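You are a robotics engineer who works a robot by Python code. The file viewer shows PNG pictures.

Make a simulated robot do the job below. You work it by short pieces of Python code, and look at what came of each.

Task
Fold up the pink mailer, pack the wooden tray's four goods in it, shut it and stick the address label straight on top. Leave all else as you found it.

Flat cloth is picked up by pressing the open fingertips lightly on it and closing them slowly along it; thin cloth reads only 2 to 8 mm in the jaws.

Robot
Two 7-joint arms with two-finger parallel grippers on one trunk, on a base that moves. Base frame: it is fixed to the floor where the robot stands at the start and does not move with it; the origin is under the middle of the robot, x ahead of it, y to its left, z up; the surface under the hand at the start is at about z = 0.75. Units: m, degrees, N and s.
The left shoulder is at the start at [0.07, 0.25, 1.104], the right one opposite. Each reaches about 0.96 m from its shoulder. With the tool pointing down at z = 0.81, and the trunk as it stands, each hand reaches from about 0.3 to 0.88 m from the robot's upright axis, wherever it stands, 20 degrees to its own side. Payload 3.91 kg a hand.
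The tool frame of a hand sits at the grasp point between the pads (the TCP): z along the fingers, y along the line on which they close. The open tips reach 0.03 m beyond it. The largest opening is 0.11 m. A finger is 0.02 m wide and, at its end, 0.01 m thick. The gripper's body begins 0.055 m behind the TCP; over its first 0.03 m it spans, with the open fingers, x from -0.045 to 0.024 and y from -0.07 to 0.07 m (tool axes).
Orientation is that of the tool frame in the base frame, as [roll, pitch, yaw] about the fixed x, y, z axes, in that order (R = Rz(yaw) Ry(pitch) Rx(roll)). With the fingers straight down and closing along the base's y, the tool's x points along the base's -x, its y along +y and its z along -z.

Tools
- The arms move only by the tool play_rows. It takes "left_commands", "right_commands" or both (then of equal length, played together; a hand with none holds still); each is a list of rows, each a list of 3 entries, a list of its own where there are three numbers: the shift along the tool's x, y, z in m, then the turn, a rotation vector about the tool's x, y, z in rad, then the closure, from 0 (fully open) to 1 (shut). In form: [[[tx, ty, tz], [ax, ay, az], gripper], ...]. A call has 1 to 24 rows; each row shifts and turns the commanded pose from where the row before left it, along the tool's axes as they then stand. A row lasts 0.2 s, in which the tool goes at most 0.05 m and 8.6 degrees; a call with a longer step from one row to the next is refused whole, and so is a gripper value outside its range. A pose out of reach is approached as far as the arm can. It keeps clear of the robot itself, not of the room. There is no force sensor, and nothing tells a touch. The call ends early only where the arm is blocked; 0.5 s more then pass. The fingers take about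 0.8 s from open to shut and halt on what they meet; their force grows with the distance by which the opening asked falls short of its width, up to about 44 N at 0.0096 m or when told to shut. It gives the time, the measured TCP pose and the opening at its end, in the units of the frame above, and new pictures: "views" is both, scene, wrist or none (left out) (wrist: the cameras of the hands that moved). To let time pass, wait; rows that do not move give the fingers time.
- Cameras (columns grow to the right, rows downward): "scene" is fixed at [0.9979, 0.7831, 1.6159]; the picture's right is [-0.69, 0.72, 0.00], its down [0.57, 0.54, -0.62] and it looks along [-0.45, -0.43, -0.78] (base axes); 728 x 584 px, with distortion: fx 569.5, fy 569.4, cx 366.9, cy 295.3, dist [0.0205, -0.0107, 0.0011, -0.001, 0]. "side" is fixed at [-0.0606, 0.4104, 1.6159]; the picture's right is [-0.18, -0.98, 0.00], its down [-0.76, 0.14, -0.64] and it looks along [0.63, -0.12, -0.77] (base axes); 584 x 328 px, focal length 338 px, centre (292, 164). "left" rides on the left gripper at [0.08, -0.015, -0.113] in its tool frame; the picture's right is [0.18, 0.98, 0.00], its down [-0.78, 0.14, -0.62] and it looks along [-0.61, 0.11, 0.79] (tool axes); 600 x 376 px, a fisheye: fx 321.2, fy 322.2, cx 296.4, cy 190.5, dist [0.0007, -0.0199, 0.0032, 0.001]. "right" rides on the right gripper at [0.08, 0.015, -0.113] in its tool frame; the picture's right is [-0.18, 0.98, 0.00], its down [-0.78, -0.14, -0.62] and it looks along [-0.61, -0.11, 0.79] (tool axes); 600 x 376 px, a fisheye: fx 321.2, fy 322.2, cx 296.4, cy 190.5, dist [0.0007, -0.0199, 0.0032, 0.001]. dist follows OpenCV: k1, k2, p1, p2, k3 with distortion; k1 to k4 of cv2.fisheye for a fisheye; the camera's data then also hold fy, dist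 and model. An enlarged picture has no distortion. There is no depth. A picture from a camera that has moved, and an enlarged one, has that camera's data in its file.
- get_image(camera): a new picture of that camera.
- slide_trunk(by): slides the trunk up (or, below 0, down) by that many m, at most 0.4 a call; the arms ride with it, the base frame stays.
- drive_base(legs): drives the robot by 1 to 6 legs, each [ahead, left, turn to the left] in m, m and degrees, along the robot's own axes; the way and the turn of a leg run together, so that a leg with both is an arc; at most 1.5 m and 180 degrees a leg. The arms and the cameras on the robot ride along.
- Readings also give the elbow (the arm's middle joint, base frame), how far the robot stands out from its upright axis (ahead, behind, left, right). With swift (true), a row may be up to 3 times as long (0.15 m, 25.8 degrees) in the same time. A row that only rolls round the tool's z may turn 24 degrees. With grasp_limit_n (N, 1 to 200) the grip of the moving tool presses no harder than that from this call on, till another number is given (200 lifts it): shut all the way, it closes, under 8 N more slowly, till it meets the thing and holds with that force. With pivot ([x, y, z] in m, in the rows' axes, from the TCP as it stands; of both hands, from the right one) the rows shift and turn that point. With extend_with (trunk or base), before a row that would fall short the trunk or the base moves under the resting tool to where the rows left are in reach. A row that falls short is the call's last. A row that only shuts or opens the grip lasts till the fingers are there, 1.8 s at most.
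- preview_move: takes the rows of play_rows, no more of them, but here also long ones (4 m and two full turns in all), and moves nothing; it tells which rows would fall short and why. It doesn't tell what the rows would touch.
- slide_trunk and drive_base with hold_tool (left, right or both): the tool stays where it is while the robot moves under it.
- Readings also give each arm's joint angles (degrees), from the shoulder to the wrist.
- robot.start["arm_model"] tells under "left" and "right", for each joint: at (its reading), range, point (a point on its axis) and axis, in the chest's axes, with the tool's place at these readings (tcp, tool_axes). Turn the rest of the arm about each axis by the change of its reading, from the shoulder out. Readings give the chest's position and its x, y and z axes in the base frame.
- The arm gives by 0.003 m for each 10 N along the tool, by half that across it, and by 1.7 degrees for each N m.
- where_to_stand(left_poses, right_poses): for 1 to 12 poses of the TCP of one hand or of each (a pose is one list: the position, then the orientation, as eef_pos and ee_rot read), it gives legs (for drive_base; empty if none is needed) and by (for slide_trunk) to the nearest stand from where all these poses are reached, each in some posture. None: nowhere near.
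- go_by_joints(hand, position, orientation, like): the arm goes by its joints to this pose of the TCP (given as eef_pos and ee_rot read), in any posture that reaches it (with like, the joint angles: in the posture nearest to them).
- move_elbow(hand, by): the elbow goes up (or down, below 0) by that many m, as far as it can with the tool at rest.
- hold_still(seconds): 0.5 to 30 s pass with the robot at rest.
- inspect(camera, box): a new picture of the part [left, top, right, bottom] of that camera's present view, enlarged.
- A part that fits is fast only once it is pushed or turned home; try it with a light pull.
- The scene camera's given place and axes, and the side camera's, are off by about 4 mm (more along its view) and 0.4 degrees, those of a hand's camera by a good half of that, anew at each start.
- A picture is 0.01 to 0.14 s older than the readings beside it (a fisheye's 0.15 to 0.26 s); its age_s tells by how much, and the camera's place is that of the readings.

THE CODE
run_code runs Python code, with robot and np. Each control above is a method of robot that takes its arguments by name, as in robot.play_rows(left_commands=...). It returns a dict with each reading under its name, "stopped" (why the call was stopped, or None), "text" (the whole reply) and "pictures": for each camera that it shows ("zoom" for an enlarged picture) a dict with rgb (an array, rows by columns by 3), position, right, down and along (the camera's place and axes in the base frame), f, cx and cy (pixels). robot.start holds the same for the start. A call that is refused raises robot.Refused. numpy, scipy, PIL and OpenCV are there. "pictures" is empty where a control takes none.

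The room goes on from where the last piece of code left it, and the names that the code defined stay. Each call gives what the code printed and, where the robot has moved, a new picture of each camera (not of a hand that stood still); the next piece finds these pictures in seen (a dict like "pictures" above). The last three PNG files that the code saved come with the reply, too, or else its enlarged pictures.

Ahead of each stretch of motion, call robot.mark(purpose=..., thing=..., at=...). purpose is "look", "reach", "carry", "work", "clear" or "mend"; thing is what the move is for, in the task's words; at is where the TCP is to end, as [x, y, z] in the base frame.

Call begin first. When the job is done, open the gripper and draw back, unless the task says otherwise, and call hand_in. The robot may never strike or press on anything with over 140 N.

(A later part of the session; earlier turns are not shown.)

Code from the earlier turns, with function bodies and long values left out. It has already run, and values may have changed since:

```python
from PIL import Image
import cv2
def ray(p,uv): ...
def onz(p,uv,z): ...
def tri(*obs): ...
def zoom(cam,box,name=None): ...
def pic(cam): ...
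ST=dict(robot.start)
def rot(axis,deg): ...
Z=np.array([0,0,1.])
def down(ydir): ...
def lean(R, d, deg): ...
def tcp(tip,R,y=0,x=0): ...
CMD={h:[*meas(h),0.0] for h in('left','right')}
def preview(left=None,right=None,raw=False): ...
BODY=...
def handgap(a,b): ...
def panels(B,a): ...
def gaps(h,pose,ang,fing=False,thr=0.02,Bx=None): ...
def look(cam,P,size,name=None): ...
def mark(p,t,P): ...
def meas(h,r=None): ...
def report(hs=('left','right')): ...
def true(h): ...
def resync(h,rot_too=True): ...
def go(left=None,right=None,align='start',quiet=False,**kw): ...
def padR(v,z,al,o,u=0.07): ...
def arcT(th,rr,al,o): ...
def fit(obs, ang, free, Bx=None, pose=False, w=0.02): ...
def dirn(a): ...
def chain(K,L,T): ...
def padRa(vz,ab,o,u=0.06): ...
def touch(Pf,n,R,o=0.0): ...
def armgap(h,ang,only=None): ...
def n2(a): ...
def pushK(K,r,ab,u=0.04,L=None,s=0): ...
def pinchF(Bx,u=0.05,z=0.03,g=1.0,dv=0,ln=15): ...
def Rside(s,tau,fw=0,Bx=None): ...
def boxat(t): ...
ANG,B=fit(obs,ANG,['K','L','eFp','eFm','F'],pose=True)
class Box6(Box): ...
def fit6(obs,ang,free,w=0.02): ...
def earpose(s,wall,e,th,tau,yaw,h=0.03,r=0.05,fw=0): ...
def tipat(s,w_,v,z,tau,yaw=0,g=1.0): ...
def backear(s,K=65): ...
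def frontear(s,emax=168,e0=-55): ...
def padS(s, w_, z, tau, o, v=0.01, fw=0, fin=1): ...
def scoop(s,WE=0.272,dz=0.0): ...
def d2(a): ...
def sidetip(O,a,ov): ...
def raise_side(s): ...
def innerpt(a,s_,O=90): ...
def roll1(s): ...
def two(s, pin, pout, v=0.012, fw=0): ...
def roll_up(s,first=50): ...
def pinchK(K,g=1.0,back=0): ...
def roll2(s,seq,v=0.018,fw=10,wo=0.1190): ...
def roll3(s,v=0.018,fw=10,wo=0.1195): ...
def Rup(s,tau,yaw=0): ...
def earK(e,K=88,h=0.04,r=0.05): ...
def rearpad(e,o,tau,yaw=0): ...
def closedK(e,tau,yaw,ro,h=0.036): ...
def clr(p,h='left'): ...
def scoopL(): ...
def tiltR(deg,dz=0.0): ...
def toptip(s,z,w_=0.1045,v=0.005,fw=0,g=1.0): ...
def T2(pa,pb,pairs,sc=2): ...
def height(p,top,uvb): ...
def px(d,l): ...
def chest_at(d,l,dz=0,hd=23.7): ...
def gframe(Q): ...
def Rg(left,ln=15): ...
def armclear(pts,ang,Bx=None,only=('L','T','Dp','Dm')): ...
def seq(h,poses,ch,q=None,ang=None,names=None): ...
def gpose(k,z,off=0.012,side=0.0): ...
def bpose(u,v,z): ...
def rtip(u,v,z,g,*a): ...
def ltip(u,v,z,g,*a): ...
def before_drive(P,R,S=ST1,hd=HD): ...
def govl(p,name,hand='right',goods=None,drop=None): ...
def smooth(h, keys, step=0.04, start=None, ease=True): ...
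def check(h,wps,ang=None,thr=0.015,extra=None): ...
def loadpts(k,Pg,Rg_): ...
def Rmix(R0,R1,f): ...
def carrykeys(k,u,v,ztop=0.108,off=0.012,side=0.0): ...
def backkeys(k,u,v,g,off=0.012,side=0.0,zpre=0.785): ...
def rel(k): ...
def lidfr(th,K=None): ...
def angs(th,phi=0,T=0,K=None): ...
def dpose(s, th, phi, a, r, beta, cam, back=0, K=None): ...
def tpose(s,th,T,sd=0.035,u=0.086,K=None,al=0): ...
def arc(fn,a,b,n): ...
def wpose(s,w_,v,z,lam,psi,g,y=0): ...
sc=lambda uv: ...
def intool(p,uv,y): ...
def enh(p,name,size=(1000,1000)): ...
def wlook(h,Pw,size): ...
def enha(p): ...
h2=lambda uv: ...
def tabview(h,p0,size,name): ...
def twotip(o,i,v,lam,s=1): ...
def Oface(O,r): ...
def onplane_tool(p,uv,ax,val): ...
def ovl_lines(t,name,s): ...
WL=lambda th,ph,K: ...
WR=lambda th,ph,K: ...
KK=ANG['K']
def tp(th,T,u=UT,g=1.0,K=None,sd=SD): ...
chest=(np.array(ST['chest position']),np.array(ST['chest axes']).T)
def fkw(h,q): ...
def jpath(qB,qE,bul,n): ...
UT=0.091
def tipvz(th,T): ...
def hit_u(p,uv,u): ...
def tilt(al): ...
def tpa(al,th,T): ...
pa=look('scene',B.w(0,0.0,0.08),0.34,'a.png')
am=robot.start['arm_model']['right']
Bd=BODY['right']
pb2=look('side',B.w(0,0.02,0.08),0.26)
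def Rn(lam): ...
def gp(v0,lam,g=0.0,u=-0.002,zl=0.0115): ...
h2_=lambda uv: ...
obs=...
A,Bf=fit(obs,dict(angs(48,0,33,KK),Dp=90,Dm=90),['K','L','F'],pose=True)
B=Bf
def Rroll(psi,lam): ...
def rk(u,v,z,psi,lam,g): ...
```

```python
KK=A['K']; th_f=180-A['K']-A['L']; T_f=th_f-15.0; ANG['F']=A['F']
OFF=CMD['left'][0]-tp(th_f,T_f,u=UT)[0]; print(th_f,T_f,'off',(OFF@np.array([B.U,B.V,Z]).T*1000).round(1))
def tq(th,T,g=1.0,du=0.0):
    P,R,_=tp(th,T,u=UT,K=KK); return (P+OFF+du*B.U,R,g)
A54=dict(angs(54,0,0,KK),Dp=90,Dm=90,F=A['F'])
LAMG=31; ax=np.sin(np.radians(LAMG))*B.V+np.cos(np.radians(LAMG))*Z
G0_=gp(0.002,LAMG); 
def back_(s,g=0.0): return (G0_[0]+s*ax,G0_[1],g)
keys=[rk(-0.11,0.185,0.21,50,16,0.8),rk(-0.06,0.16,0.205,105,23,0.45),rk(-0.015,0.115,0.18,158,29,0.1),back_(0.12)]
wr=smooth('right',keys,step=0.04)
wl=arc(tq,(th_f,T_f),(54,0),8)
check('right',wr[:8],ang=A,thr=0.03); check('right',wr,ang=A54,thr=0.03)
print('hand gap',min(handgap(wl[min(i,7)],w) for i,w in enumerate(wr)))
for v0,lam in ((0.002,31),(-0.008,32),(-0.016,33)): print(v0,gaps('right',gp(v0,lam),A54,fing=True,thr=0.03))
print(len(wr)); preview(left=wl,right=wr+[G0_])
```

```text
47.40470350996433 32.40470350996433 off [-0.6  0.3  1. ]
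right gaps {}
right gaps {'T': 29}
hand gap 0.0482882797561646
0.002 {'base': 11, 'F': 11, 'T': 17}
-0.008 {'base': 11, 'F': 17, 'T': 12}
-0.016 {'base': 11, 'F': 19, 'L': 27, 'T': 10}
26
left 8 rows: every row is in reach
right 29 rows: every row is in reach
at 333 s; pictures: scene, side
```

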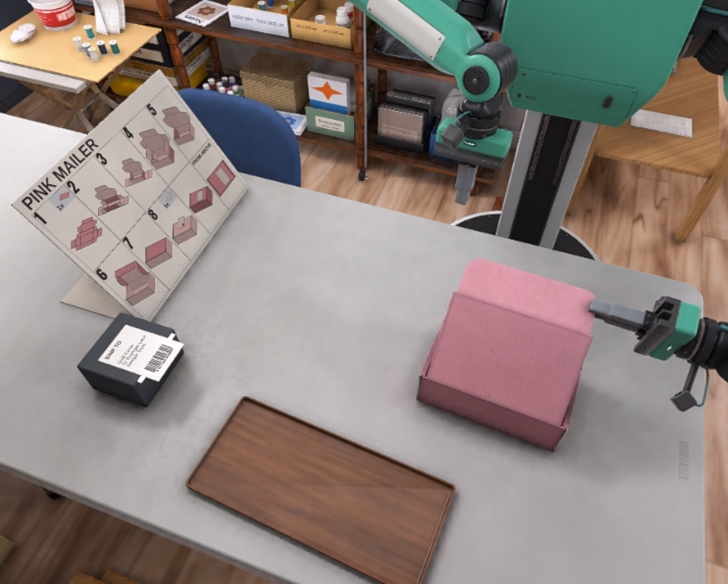

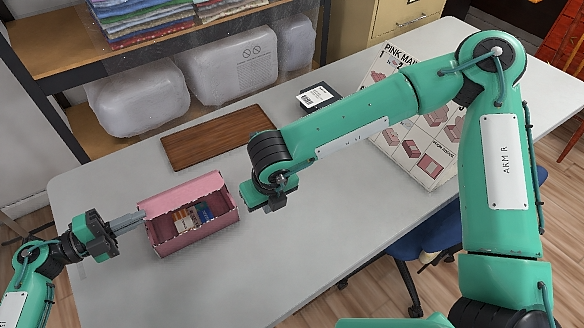

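```python
wl=arc(tq,(th_f,T_f),(53.0,-2),8)
mark('mend','goods in the mailer, slid against the front wall',wr[-1][0])
go(left=wl,right=wr)
pr=pic('right'); pw=wlook('right',B.w(0,0.0,0.03),0.2); Image.fromarray(pw['rgb']).save('a.png'); pa=look('scene',B.w(0,0.0,0.1),0.36,'b.png')
```

```text
left tip(box) [ 89.1  39.7 233.2] err [-1.3 -1.1  2.6] read-cam [-0.8  0.7  0. ] rot err [ 0.  -0.2  0.4] open 0.0021 q [ 64.  38. -63.  73. -24.  64.  58.]
right tip(box) [ -0.2  63.2 119.7] err [ 1.7 -0.6  0.2] read-cam [-1.   0.6  0. ] rot err [-0.1 -0.1 -0.3] open 0.1079 q [ 112.    8. -124.   96. -104.   58.  -82.]
right px [297.  86.]
at 340 s; pictures: scene, right, left, side, a.png, b.png
```

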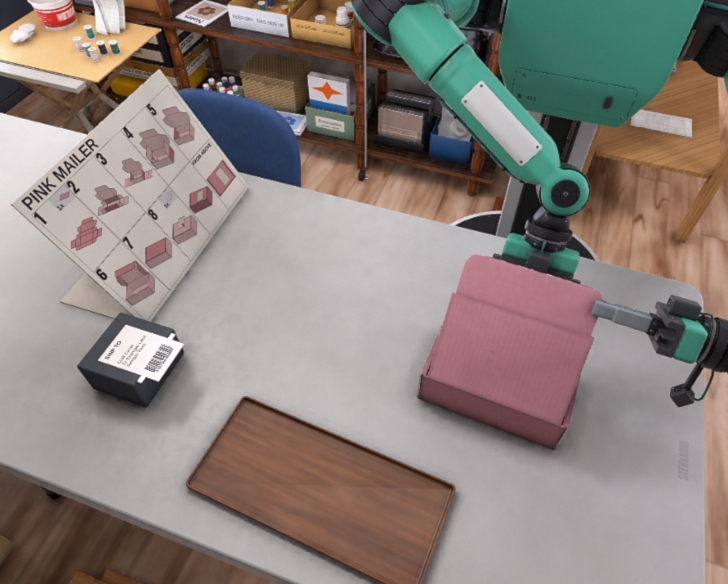

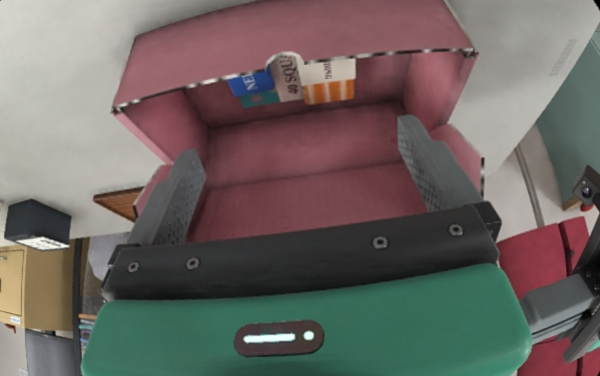

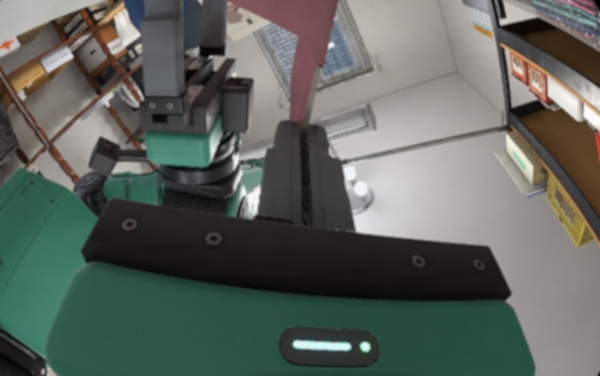

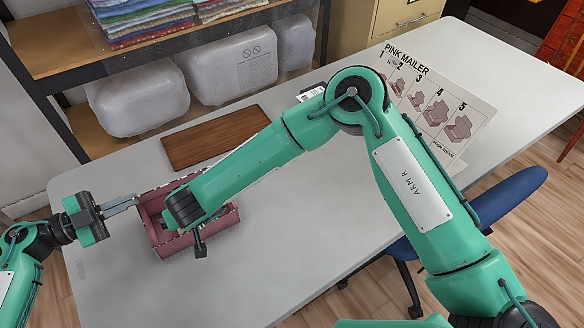

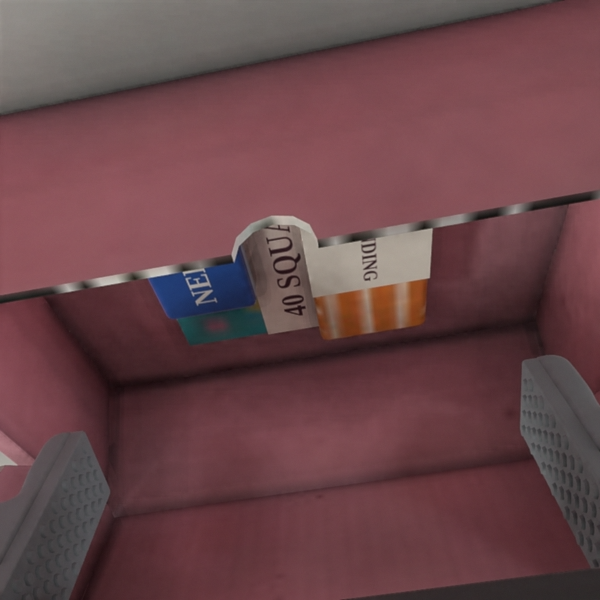

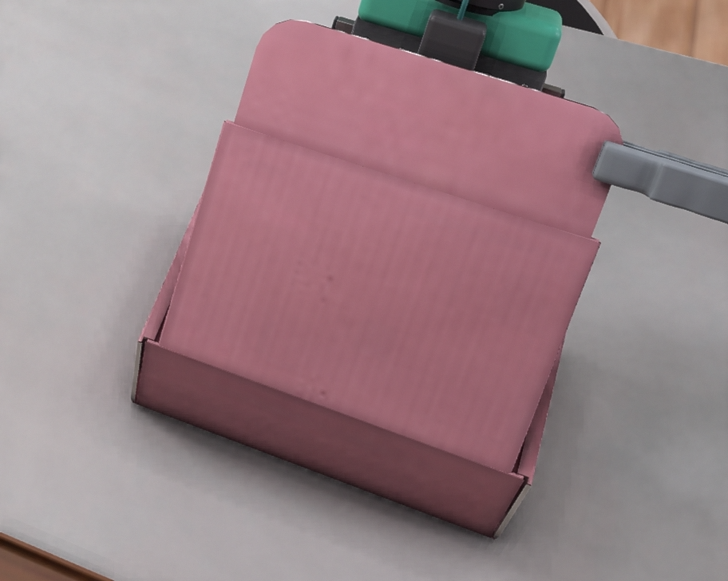

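```python
for nm,uv,z in [('sq BR',(190,345),0.018),('sq R',(178,320),0.018),('needle R',(149,280),0.028),('needle BR',(168,319),0.028),('bind L',(432,230),0.027),('bind L back',(425,318),0.027),('bind BR',(324,340),0.027),('wall top',(60,290),0.077),('wall top',(540,204),0.077),('notch R',(234,260),0.077),('notch L',(318,243),0.077),('back floor R',(110,385),0.0025),('back floor L',(538,320),0.0025)]:
    print(nm,(B.l(onz(pw,uv,0.749+z))*1000).round(1))
print('bind BR tri',B.l(tri((pw,(324,340)),(pb2,h2_((566,321))))[0]),'sq BR',B.l(tri((pw,(190,345)),(pb2,h2_((706,266))))[0]))
P,R=meas('right'); print('meas tip',B.l(P+0.03*R[:,2]), ST['right_opening'])
for nm,uv in (('finger R',(108,492)),('finger R2',(83,432)),('finger L',(522,362)),('finger L2',(519,425))):
    d=ray(pw,uv); n=R[:,2]; t=((P+0.03*n)-pw['position'])@n/(d@n); print(nm,(B.l(pw['position']+t*d)*1000).round(1))
```

```text
sq BR [-53.8 -32.3  18. ]
sq R [-53.5 -14.8  18. ]
needle R [-52.8  21.1  28. ]
needle BR [-53.3  -1.2  28. ]
bind L [49.3 19.3 27. ]
bind L back [ 48.2 -29.1  27. ]
bind BR [  5.2 -32.5  27. ]
wall top [-57.   75.4  77. ]
wall top [65.2 74.8 77. ]
notch R [-10.7  74.8  77. ]
notch L [10.9 75.3 77. ]
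back floor R [-108.9  -73.6    2.5]
back floor L [108.4 -78.5   2.5]
bind BR tri [ 0.0053 -0.0121  0.0419] sq BR [-0.0521 -0.0207  0.0259]
meas tip [-0.0002  0.0632  0.1197] 0.1079
finger R [-53.   53.  125.7]
finger R2 [-52.7  68.8 116.2]
finger L [ 53.7  69.  116.3]
finger L2 [ 53.5  54.6 125. ]
at 340 s; pictures: none, as the robot has not moved
```

```python
UG=-0.0040
G0_=gp(-0.001,31,u=UG)
wr=[(G0_[0]+0.09*ax,G0_[1],0.0,0.035),(G0_[0]+0.025*ax,G0_[1],0.0,0.035),G0_+(0.0125,)]
mark('mend','goods in the mailer, slid against the front wall',G0_[0])
go(right=wr)
pr=pic('right'); Image.fromarray(cv2.resize(pr['rgb'],None,fx=2,fy=2,interpolation=cv2.INTER_CUBIC)).save('a.png')
```

```text
right tip(box) [-3.4  0.6 17.6] err [0.5 1.6 0.9] read-cam [ 0.3  0.3 -0.6] rot err [-0.1 -0.1 -0.3] open 0.1079 q [  98.    5. -126.   80. -112.   53.  -88.]
at 342 s; pictures: scene, right, side, a.png
```

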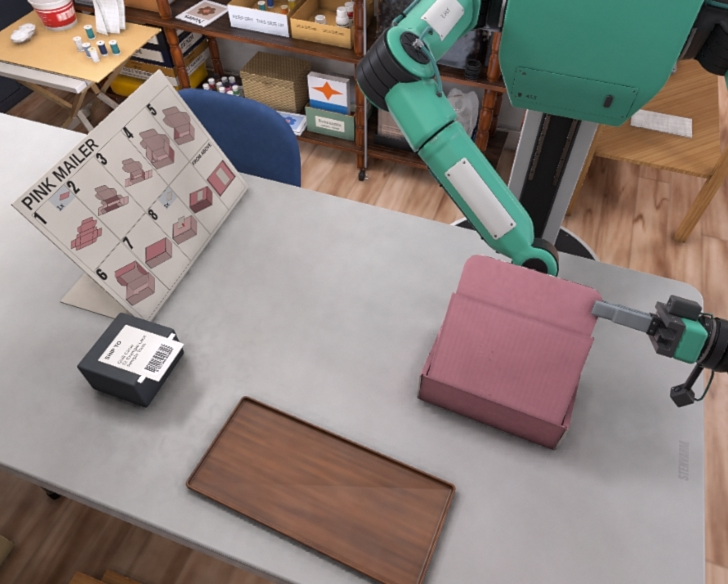

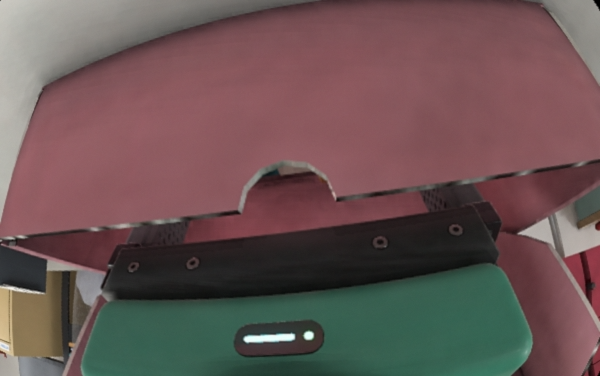

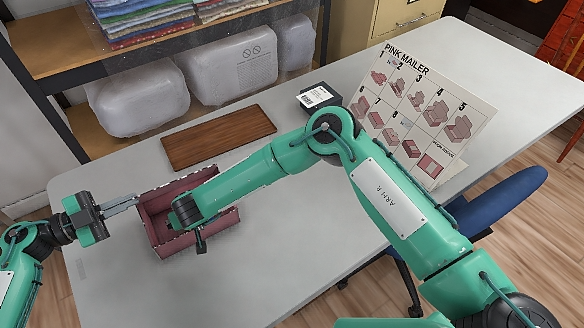

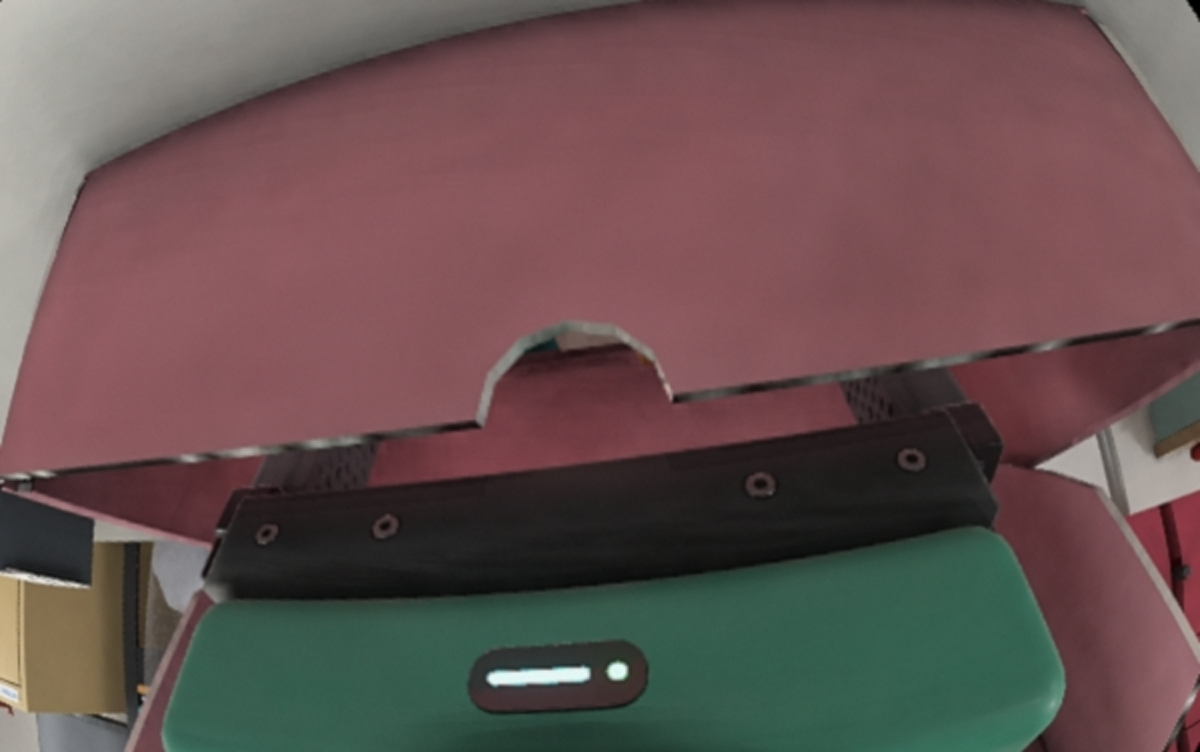

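```python
G1_=gp(-0.019,32.5,g=1.0,u=UG,zl=0.012)
mark('mend','goods in the mailer, slid back from the front wall',G1_[0])
go(right=[(None,None,1.0)],grasp_limit_n=10)
if 0.094<ST['right_opening']<0.106:
    go(right=[G1_+(0.0065,)])
    report(['left'])
else: print('no grip')
```

```text
right tip(box) [-3.4  0.1 17. ] err [0.6 1.  0.4] read-cam [ 0.3  0.3 -0.2] rot err [ 0.1  0.1 -0.4] open 0.0993 q [  98.    5. -126.   80. -111.   53.  -88.]
right tip(box) [ -4.3 -18.2  18.4] err [-0.3  0.7  1.1] read-cam [0.4 0.  0.5] rot err [-0.   0.2 -0.3] open 0.0993 q [  97.    5. -126.   77. -112.   52.  -90.]
left tip(box) [ 89.2  39.7 233.3] err [-1.2 -1.1  2.6] read-cam [-0.9  0.7 -0. ] rot err [ 0.  -0.2  0.4] open 0.0021 q [ 64.  38. -63.  73. -24.  64.  58.]
at 344 s; pictures: scene, right, side
```

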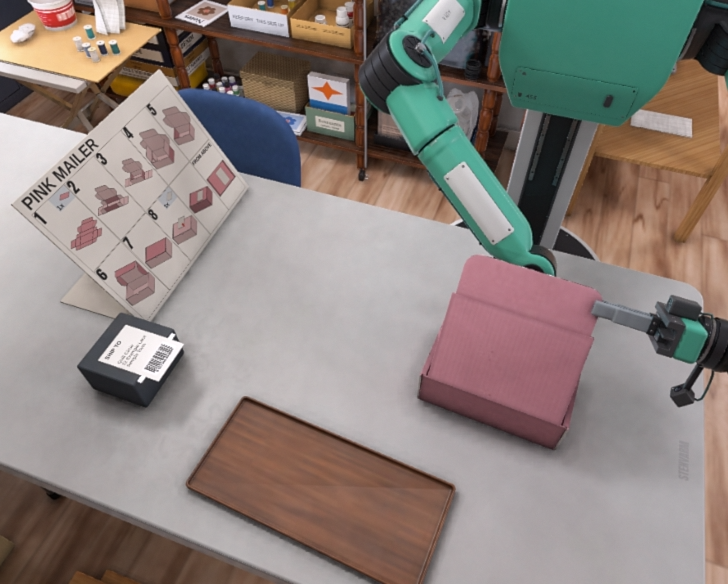

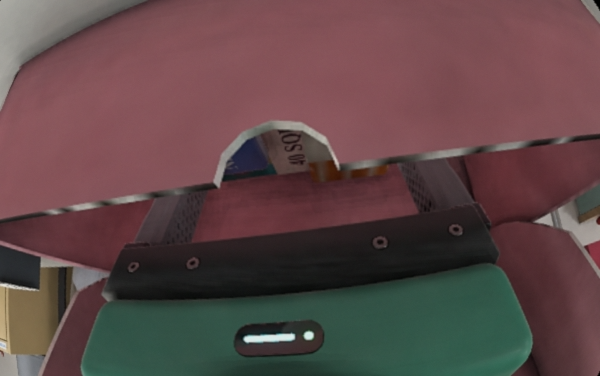

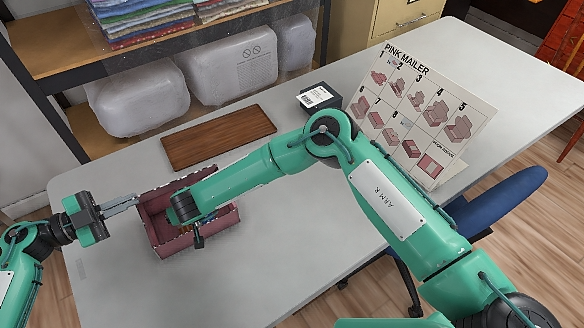

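```python
ax=np.sin(np.radians(32.5))*B.V+np.cos(np.radians(32.5))*Z
P1,R1=G1_[:2]
out=[(P1+0.02*ax,R1,0.0,0.02),(P1+0.14*ax+0.006*B.V,R1,0.0,0.04),rk(-0.008,0.105,0.185,180,28,0.4)+(0.04,),rk(-0.012,0.128,0.215,180,24,0.7)+(0.03,)]
A53=dict(angs(54,0,-1,KK),Dp=90,Dm=90,F=A['F'])
check('right',out,ang=A53,thr=0.03)
mark('clear','goods in the mailer',out[-1][0])
go(right=[(None,None,0.0)]+out,grasp_limit_n=30)
pw=wlook('right',B.w(0,0.0,0.03),0.2); Image.fromarray(pw['rgb']).save('a.png'); pb=look('side',B.w(0,0.02,0.05),0.22,'b.png')
```

```text
right gaps {'base': 28, 'F': 27, 'L': 22, 'T': 7, 'Dm': 30}
right tip(box) [-12.8 127.8 214.4] err [-1.1 -0.2 -0.6] read-cam [-0.5  0.6 -0.3] rot err [-0.5  0.1 -0.2] open 0.0677 q [ 118.   15. -113.  104.  -91.   68.  -89.]
right px [312.  80.]
at 347 s; pictures: scene, right, side, a.png, b.png
```

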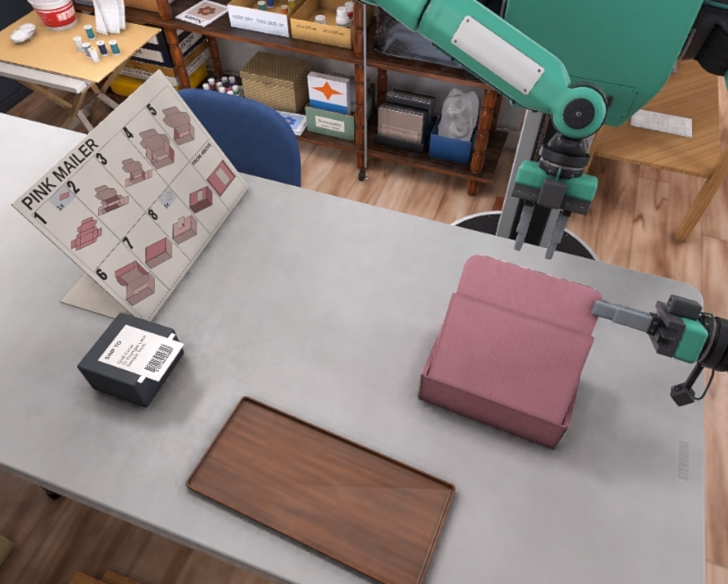

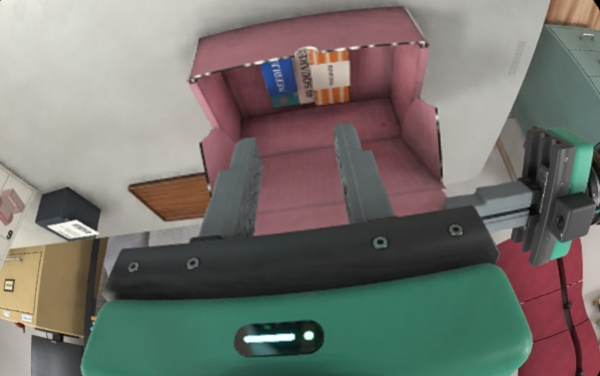

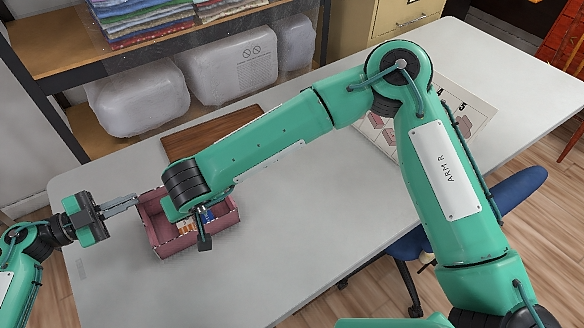

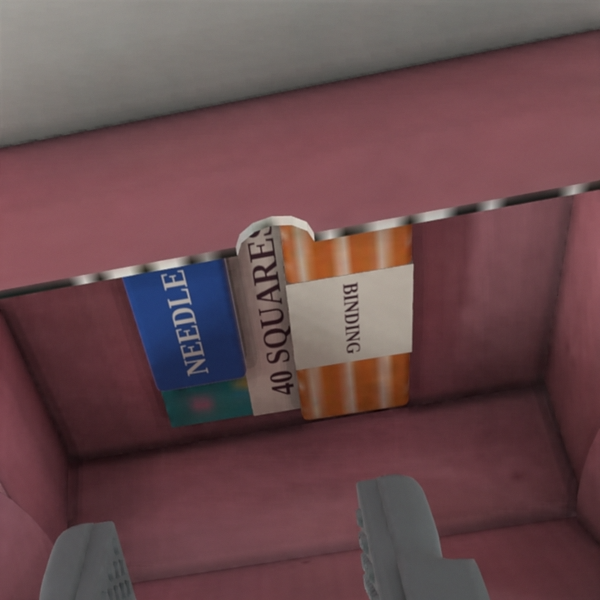

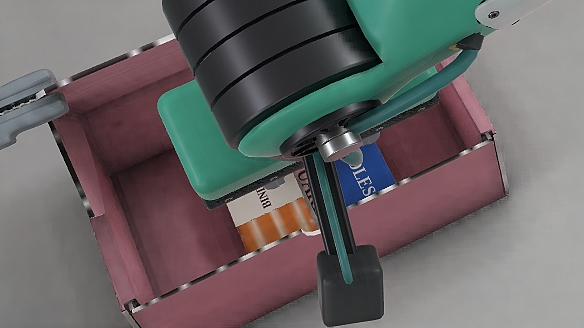

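```python
for nm,uv,z in [('sq BR',(173,428),0.018),('needle BR',(160,391),0.028),('bind L back',(408,405),0.027),('bind BR',(304,421),0.027),('wall top',(60,288),0.077),('wall top',(540,196),0.077),('back floor R',(73,460),0.0025),('back floor L',(545,388),0.0025)]:
    print(nm,(B.l(onz(pw,uv,0.749+z))*1000).round(1))
RP=0.08; UP=-0.02
def lidtip(th,gap=0.0,lam=10,r=RP,u=UP,g=1.0):
    # closed fingertip resting on the lid's top at distance r from the hinge
    H,rh,nh=lidfr(th,KK); R=Rn(lam); c=H+r*rh-nh*(0.00125+gap)+u*B.U+OFF*0
    corner=[x for x in (-0.008,0.008)]; best=max(corner,key=lambda x:(R@np.array([x,0,0]))@nh)
    return (tcp(c,R,x=best),R,g)
TH2,TT2=34.0,36.0
N=12
ths=np.interp(np.arange(N),[0,6,N],[53-19/7,TH2,TH2]); Ts=np.interp(np.arange(N),[0,6,N],[-2+38/7,TT2,TT2])
wl=[tq(a,b) for a,b in zip(ths[:7],Ts[:7])]
hov=lidtip(TH2,gap=0.008)
wr=smooth('right',[rk(-0.014,0.125,0.235,180,20,1.0),rk(-0.017,0.08,0.225,180,15,1.0),rk(-0.02,0.015,0.185,180,11,1.0),hov],step=0.022)
print(len(wr))
for i,w in enumerate(wr):
    j=min(i,6); a=dict(angs(ths[j],0,Ts[j],KK),Dp=90,Dm=90,F=A['F']); print(i,(B.l(w[0]+0.03*w[1][:,2])*1000).round(),gaps('right',w,a,fing=True,thr=0.04),round(handgap(wl[j],w),3))
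preview(left=wl+arc(tq,(TH2,TT2),(TH2,102),8)+arc(tq,(TH2,102),(23,102),3),right=wr+[lidtip(t) for t in (34,23,12,0)])
```

```text
sq BR [-55.5 -49.4  18. ]
needle BR [-54.1 -17.8  28. ]
bind L back [ 43.  -49.7  27. ]
bind BR [ -0.1 -48.8  27. ]
wall top [-63.3  74.8  77. ]
wall top [72.  75.3 77. ]
back floor R [-107.8  -75.     2.5]
back floor L [107.2 -79.9   2.5]
11
0 [-13. 127. 228.] {} 0.1
1 [-15. 119. 234.] {'T': 32} 0.105
2 [-16.  98. 230.] {'T': 17} 0.099
3 [-17.  76. 224.] {'T': 24} 0.099
4 [-18.  57. 215.] {'T': 36} 0.102
5 [-19.  38. 204.] {'L': 38, 'T': 37} 0.106
6 [-20.  22. 191.] {'L': 35, 'T': 35} 0.111
7 [-20.   8. 177.] {'L': 31, 'T': 35} 0.103
8 [-20.  -4. 161.] {'L': 24} 0.095
9 [-20. -15. 141.] {'L': 14} 0.089
10 [-20. -19. 131.] {'L': 8} 0.086
left 18 rows: every row is in reach
right 15 rows: every row is in reach
at 347 s; pictures: scene, side
```

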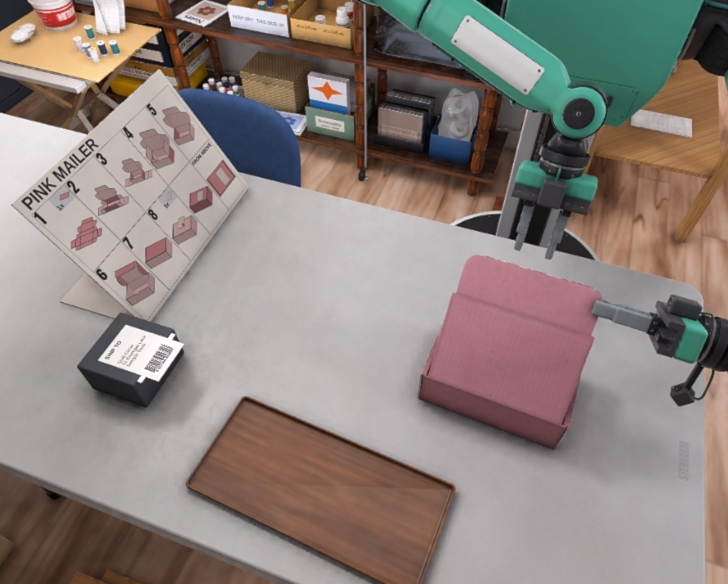

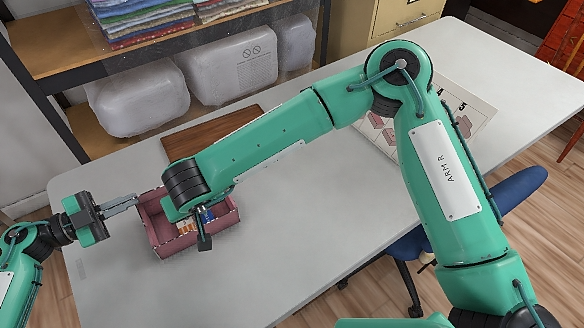

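```python
TT2=24.0
wl=arc(tq,(53,-2),(TH2,TT2),7)
wr=smooth('right',[rk(-0.014,0.127,0.24,180,20,1.0),rk(-0.017,0.08,0.232,180,15,1.0),rk(-0.02,0.012,0.188,180,11,1.0),lidtip(TH2,gap=0.009)],step=0.024)+[lidtip(TH2,gap=0.0015)+(0.004,)]
for i,w in enumerate(wr):
    j=min(i+1,7)/7; a=dict(angs(53+(TH2-53)*j,0,-2+(TT2+2)*j,KK),Dp=90,Dm=90,F=A['F']); print(i,gaps('right',w,a,fing=True,thr=0.04),end=' ')
mark('reach','lid of the mailer',wr[-1][0])
go(left=wl,right=wr)
pa=look('scene',B.w(0,0.0,0.1),0.3,'a.png'); pl=pic('left'); Image.fromarray(cv2.resize(pl['rgb'],None,fx=2,fy=2,interpolation=cv2.INTER_CUBIC)).save('b.png')
```

```text
0 {} 1 {} 2 {'T': 21} 3 {'T': 22} 4 {'T': 37} 5 {} 6 {} 7 {'L': 35, 'T': 38} 8 {'L': 27} 9 {'L': 16} 10 {'L': 9} 11 {'L': 2} left tip(box) [ 89.4  90.3 168.3] err [-1.  -1.6  1. ] read-cam [-1.1  0.4  0.6] rot err [-0.1  0.  -0. ] open 0.0021 q [ 50.  41. -54.  82. -31.  62.  13.]
right tip(box) [-19.9 -16.8 126.3] err [ 0.1 -1.4  0.6] read-cam [-0.5 -0.4  0.2] rot err [ 0.   0.  -0.3] open 0.0 q [ 102.    8. -113.   65.  -79.   70. -122.]
at 350 s; pictures: scene, right, left, side, a.png, b.png
```

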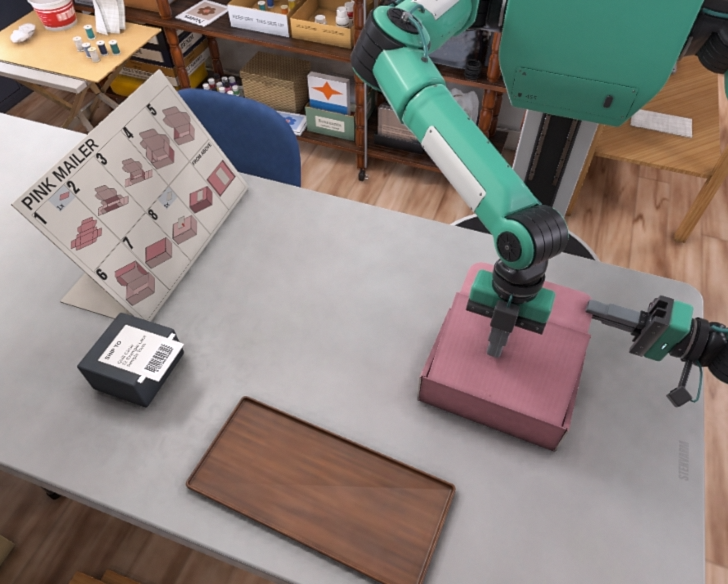

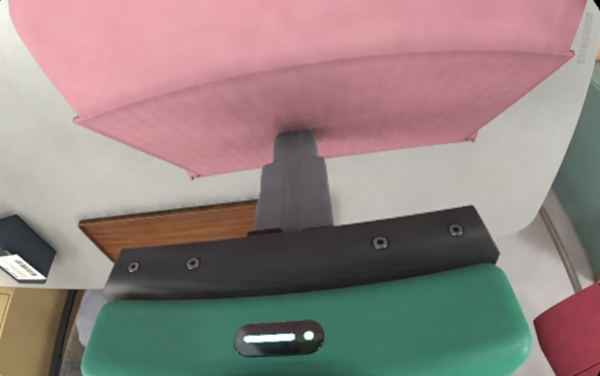

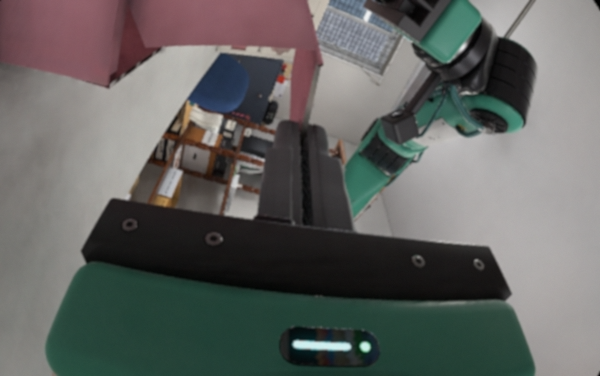

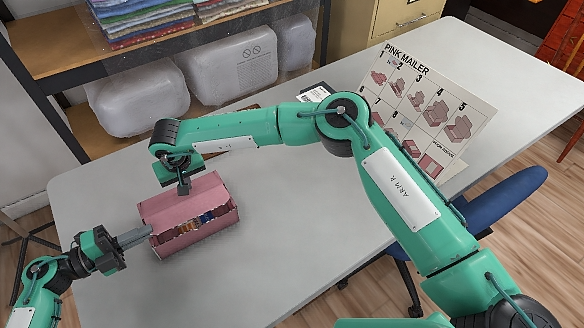

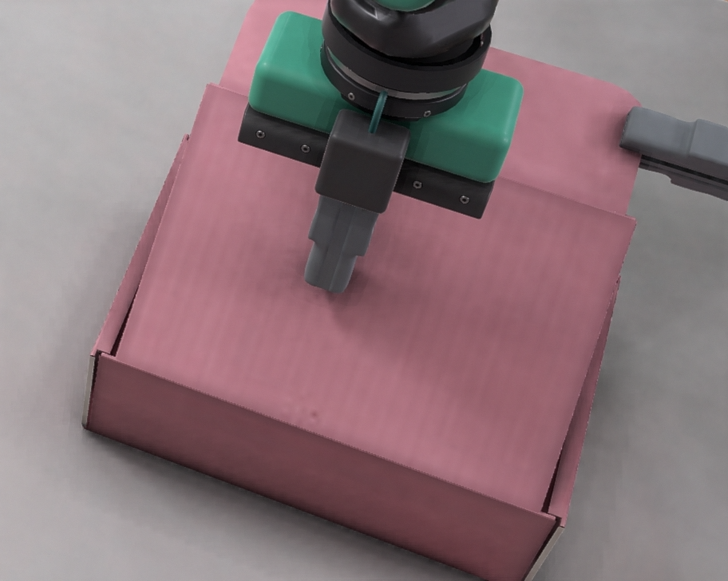

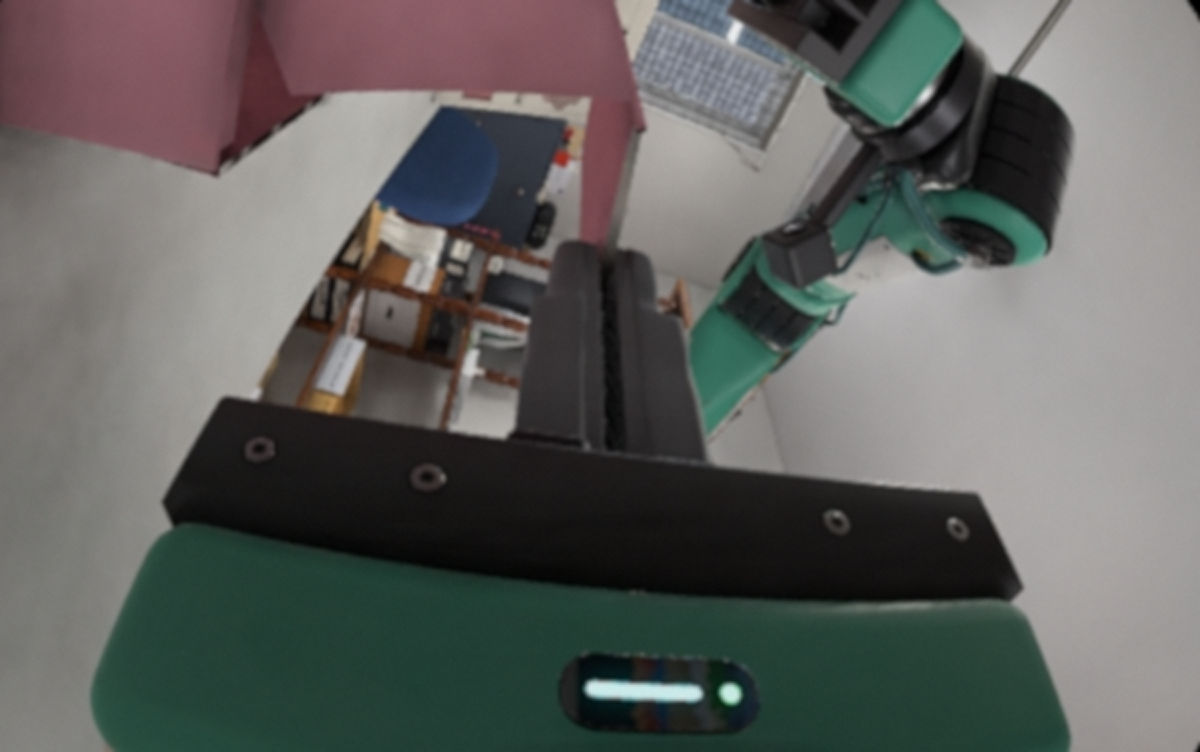

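```python
wl=arc(tq,(TH2,TT2),(TH2,100.0),11)
mark('work','tuck flap of the mailer',wl[-1][0])
go(left=wl,right=[lidtip(TH2,gap=-0.0005)+(0.001,)])
pa=look('scene',B.w(0,0.0,0.1),0.3,'a.png'); pb=look('side',B.w(0,0.05,0.08),0.2); Image.fromarray(cv2.resize(pb['rgb'],None,fx=2,fy=2,interpolation=cv2.INTER_CUBIC)).save('b.png'); pl=pic('left'); Image.fromarray(cv2.resize(pl['rgb'],None,fx=2,fy=2,interpolation=cv2.INTER_CUBIC)).save('c.png')
```

```text
left tip(box) [ 90.   66.9 120.1] err [-0.4  0.4  0.6] read-cam [-1.  -0.1 -0.1] rot err [ 0.1 -0.1 -0.4] open 0.0021 q [ 43.  31. -39.  72. -45.  72. -61.]
right tip(box) [-21.  -14.8 126.3] err [-1.  -0.4  2.3] read-cam [ 0.1  0.  -0.7] rot err [ 0.  -0.1 -0.2] open 0.0 q [ 102.    8. -113.   65.  -79.   70. -122.]
at 353 s; pictures: scene, left, side, a.png, b.png, c.png
```

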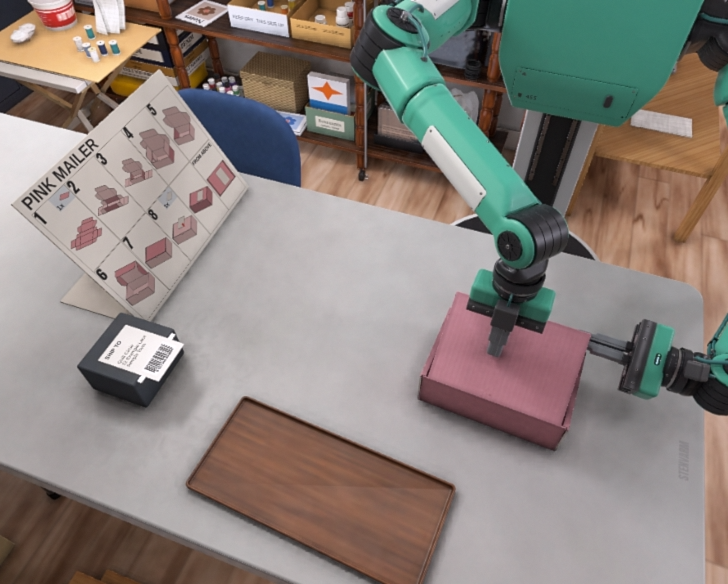

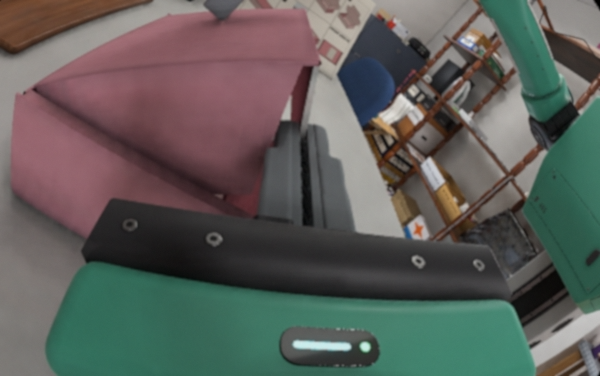

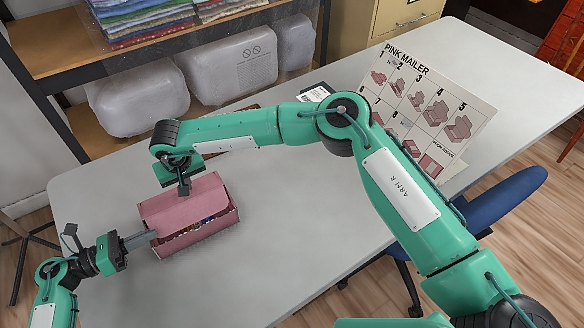

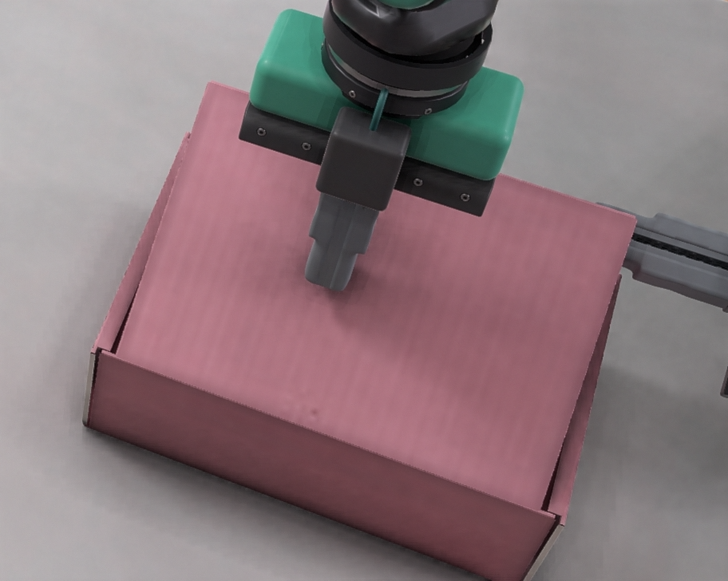

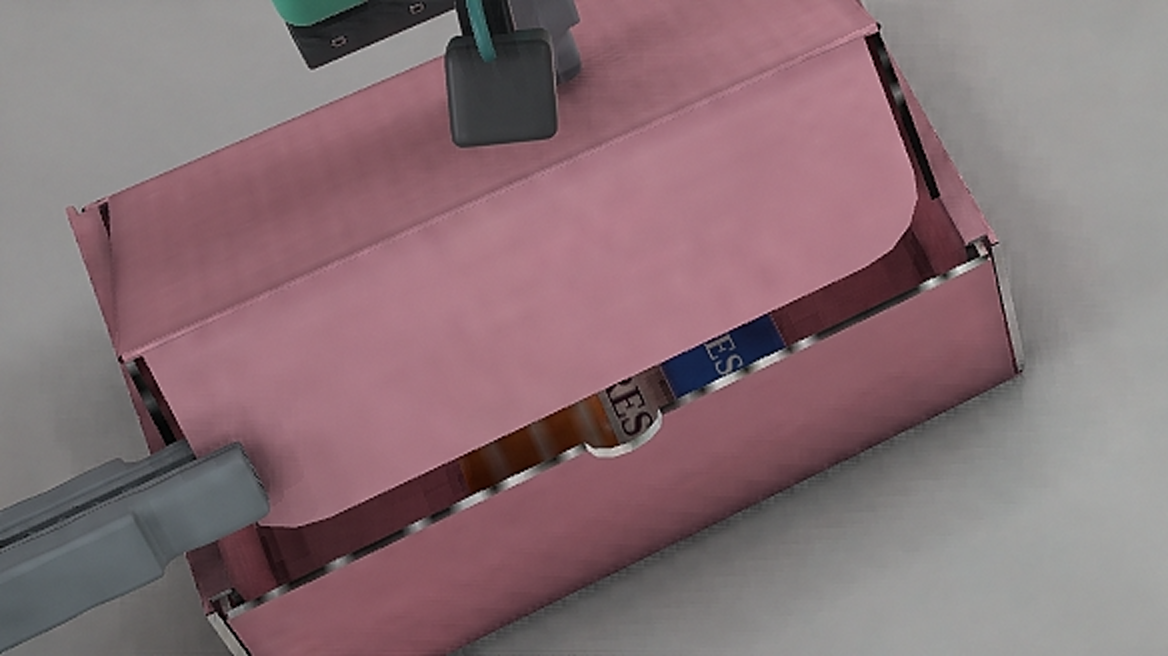

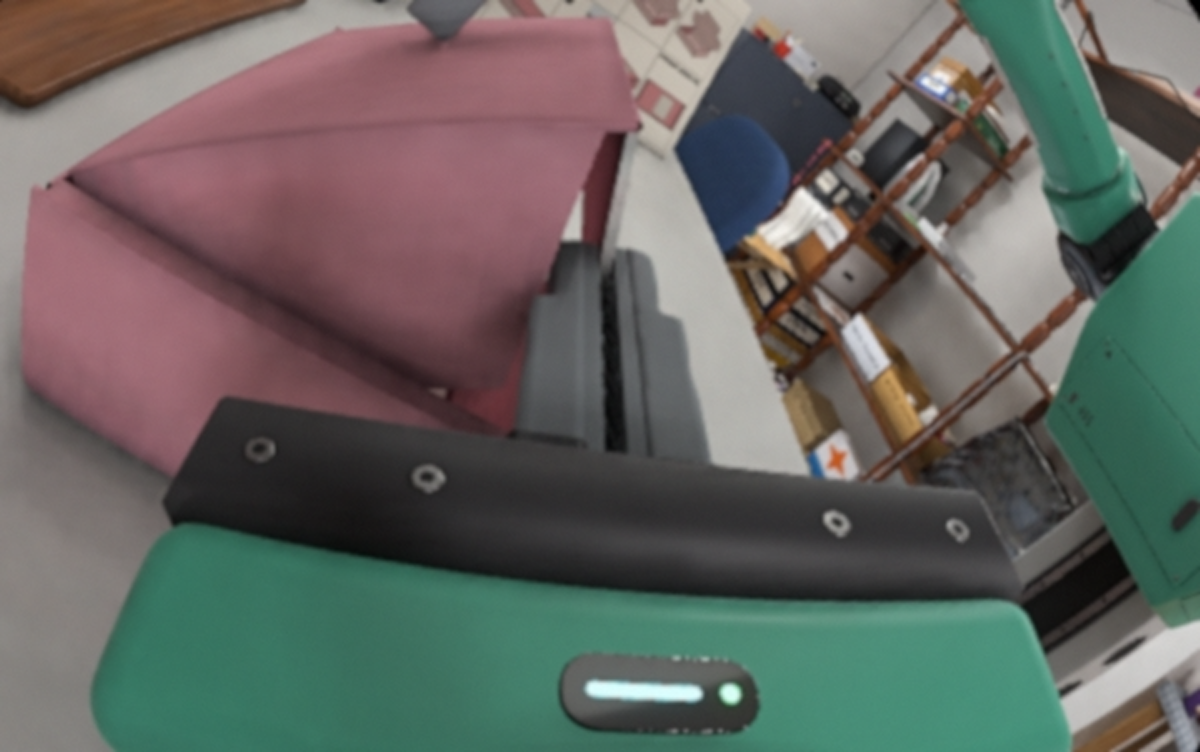

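```python
pr=pic('right'); Image.fromarray(cv2.resize(pr['rgb'],None,fx=2,fy=2,interpolation=cv2.INTER_CUBIC)).save('a.png')
ob=[(pb,'L',2,h2_((122,360))),(pb,'L',3,h2_((878,30))),(pb,'F',2,h2_((226,614))),(pb,'F',3,h2_((988,257))),(pb,'F',0,h2_((1022,372))),
    (pb,'T',(4,5),h2_((460,462))),(pb,'T',(4,5),h2_((775,312))),(pb,'T',(4,5),h2_((340,514))),(pb,'T',(4,5),h2_((850,272))),
    (pa,'K',3,(102,349)),(pa,'K',2,(556,516)),(pa,'L',3,(207,82)),(pa,'L',2,(635,215)),(pa,'K',0,(92,429))]
A2_,B2_=fit(ob,dict(angs(34,0,100,KK),Dp=90,Dm=90,F=A['F']),['K','L','F','T'],pose=True)
pn=panels(B2_,A2_); print('tip',(B2_.l(pn['T'][4])*1000).round(1),'wall top',(B2_.l(pn['F'][2])*1000).round(1),'theta',180-A2_['K']-A2_['L'])
pz=zoom('left',[200,80,380,240],'c.png')
```

```text
{'K': np.float64(90.5), 'L': np.float64(55.6), 'F': np.float64(86.0), 'T': np.float64(96.3)} pose [ 0.9896  2.986  -0.1091] rms px 1.6
tip [83.  79.1 97.6] wall top [113.   79.6  76.9] theta 33.831200375199764
at 353 s; pictures: a.png, c.png
```

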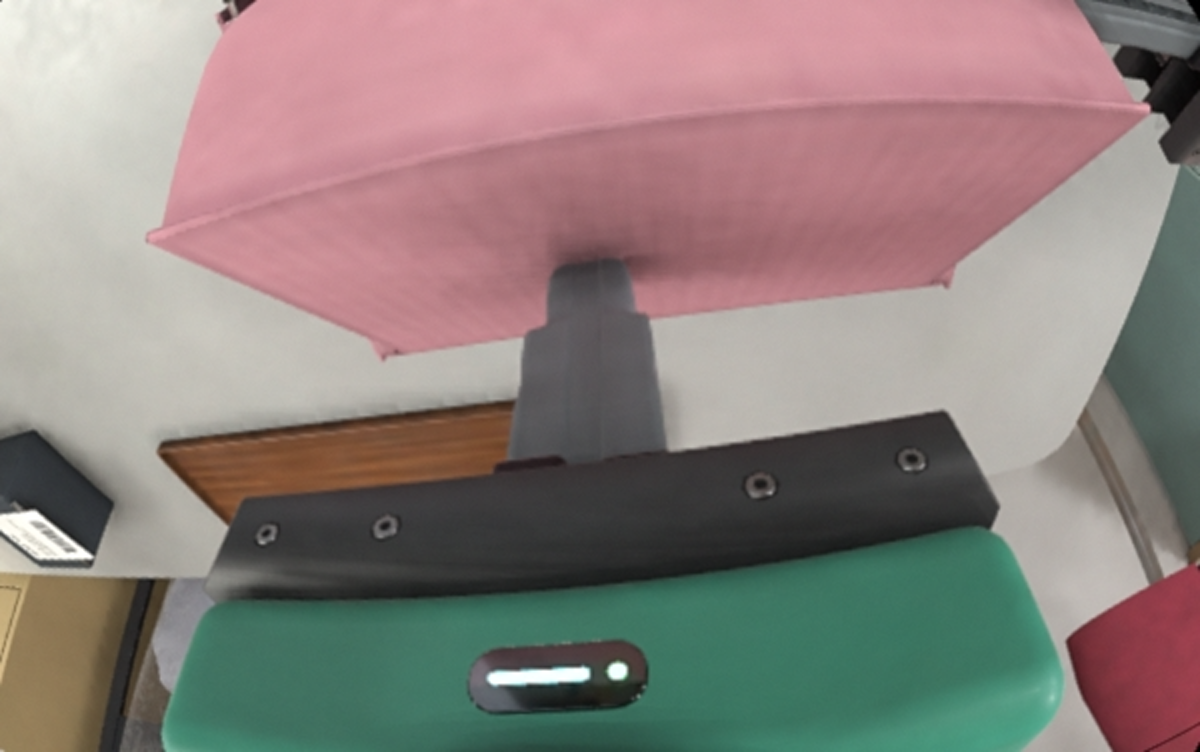

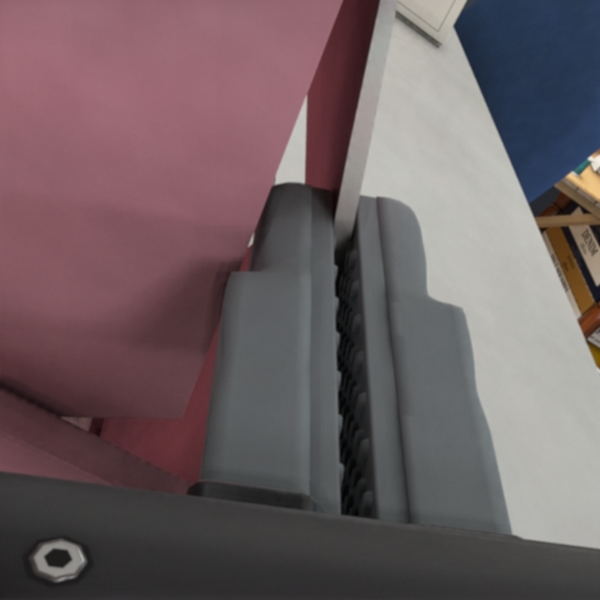

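```python
Pc,Rc=true('left'); Pw,Rw,_=tq(34,24); Pw=B.w(0.0894,0.0903,0.1683)-0.03*Rw[:,2]
M=Rw@Rc.T; po=dict(pl); po['position']=Pw+M@(pl['position']-Pc)
for k in('right','down','along'): po[k]=M@pl[k]
for nm,uv in (('wall top left end',(224,165)),('wall top mid',(275,130)),('wall top far',(318,100)),('side top corner',(218,174))):
    uv=h2_(uv); print(nm,(B.l(onz(po,uv,0.749+0.0773))*1000).round(1),(B.l(hit_u(po,uv,0.114))*1000).round(1))
print('lid corner',(B.l(hit_u(pl,h2_((640,128)),0.1055))*1000).round(1),'hinge',(B.l(hit_u(pl,h2_((72,177)),0.1055))*1000).round(1),'side back top',(B.l(hit_u(pl,h2_((33,188)),0.116))*1000).round(1))
Pl_,Rl_=true('left'); print('flap tip by hand',(B.l(Pl_+0.03*Rl_[:,2]-0.0245*Rl_[:,0])*1000).round(1))
# gap between the inner finger and the dust flap's front edge
for uv in ((305,97),(262,210),(225,300),(185,418)): print((Rl_.T@(hit_u(pz,uv,0.106)-Pl_)*1000).round(1))
```

```text
wall top left end [111.9  74.7  77.3] [114.   73.7  78.4]
wall top mid [84.4 75.3 77.3] [114.   63.1  89.8]
wall top far [54.5 75.  77.3] [114.   54.7  98.1]
side top corner [114.5  75.9  77.3] [114.   76.1  77. ]
lid corner [105.5  48.7 163.5] hinge [105.5 -73.4  82.9] side back top [116.  -79.6  81.8]
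flap tip by hand [90.1 77.  97.7]
[31.7 -7.8 14. ]
[ 14.5 -11.1  14. ]
[ -1.3 -14.5  14.1]
[-25.2 -18.3  14.1]
at 353 s; pictures: none, as the robot has not moved
```

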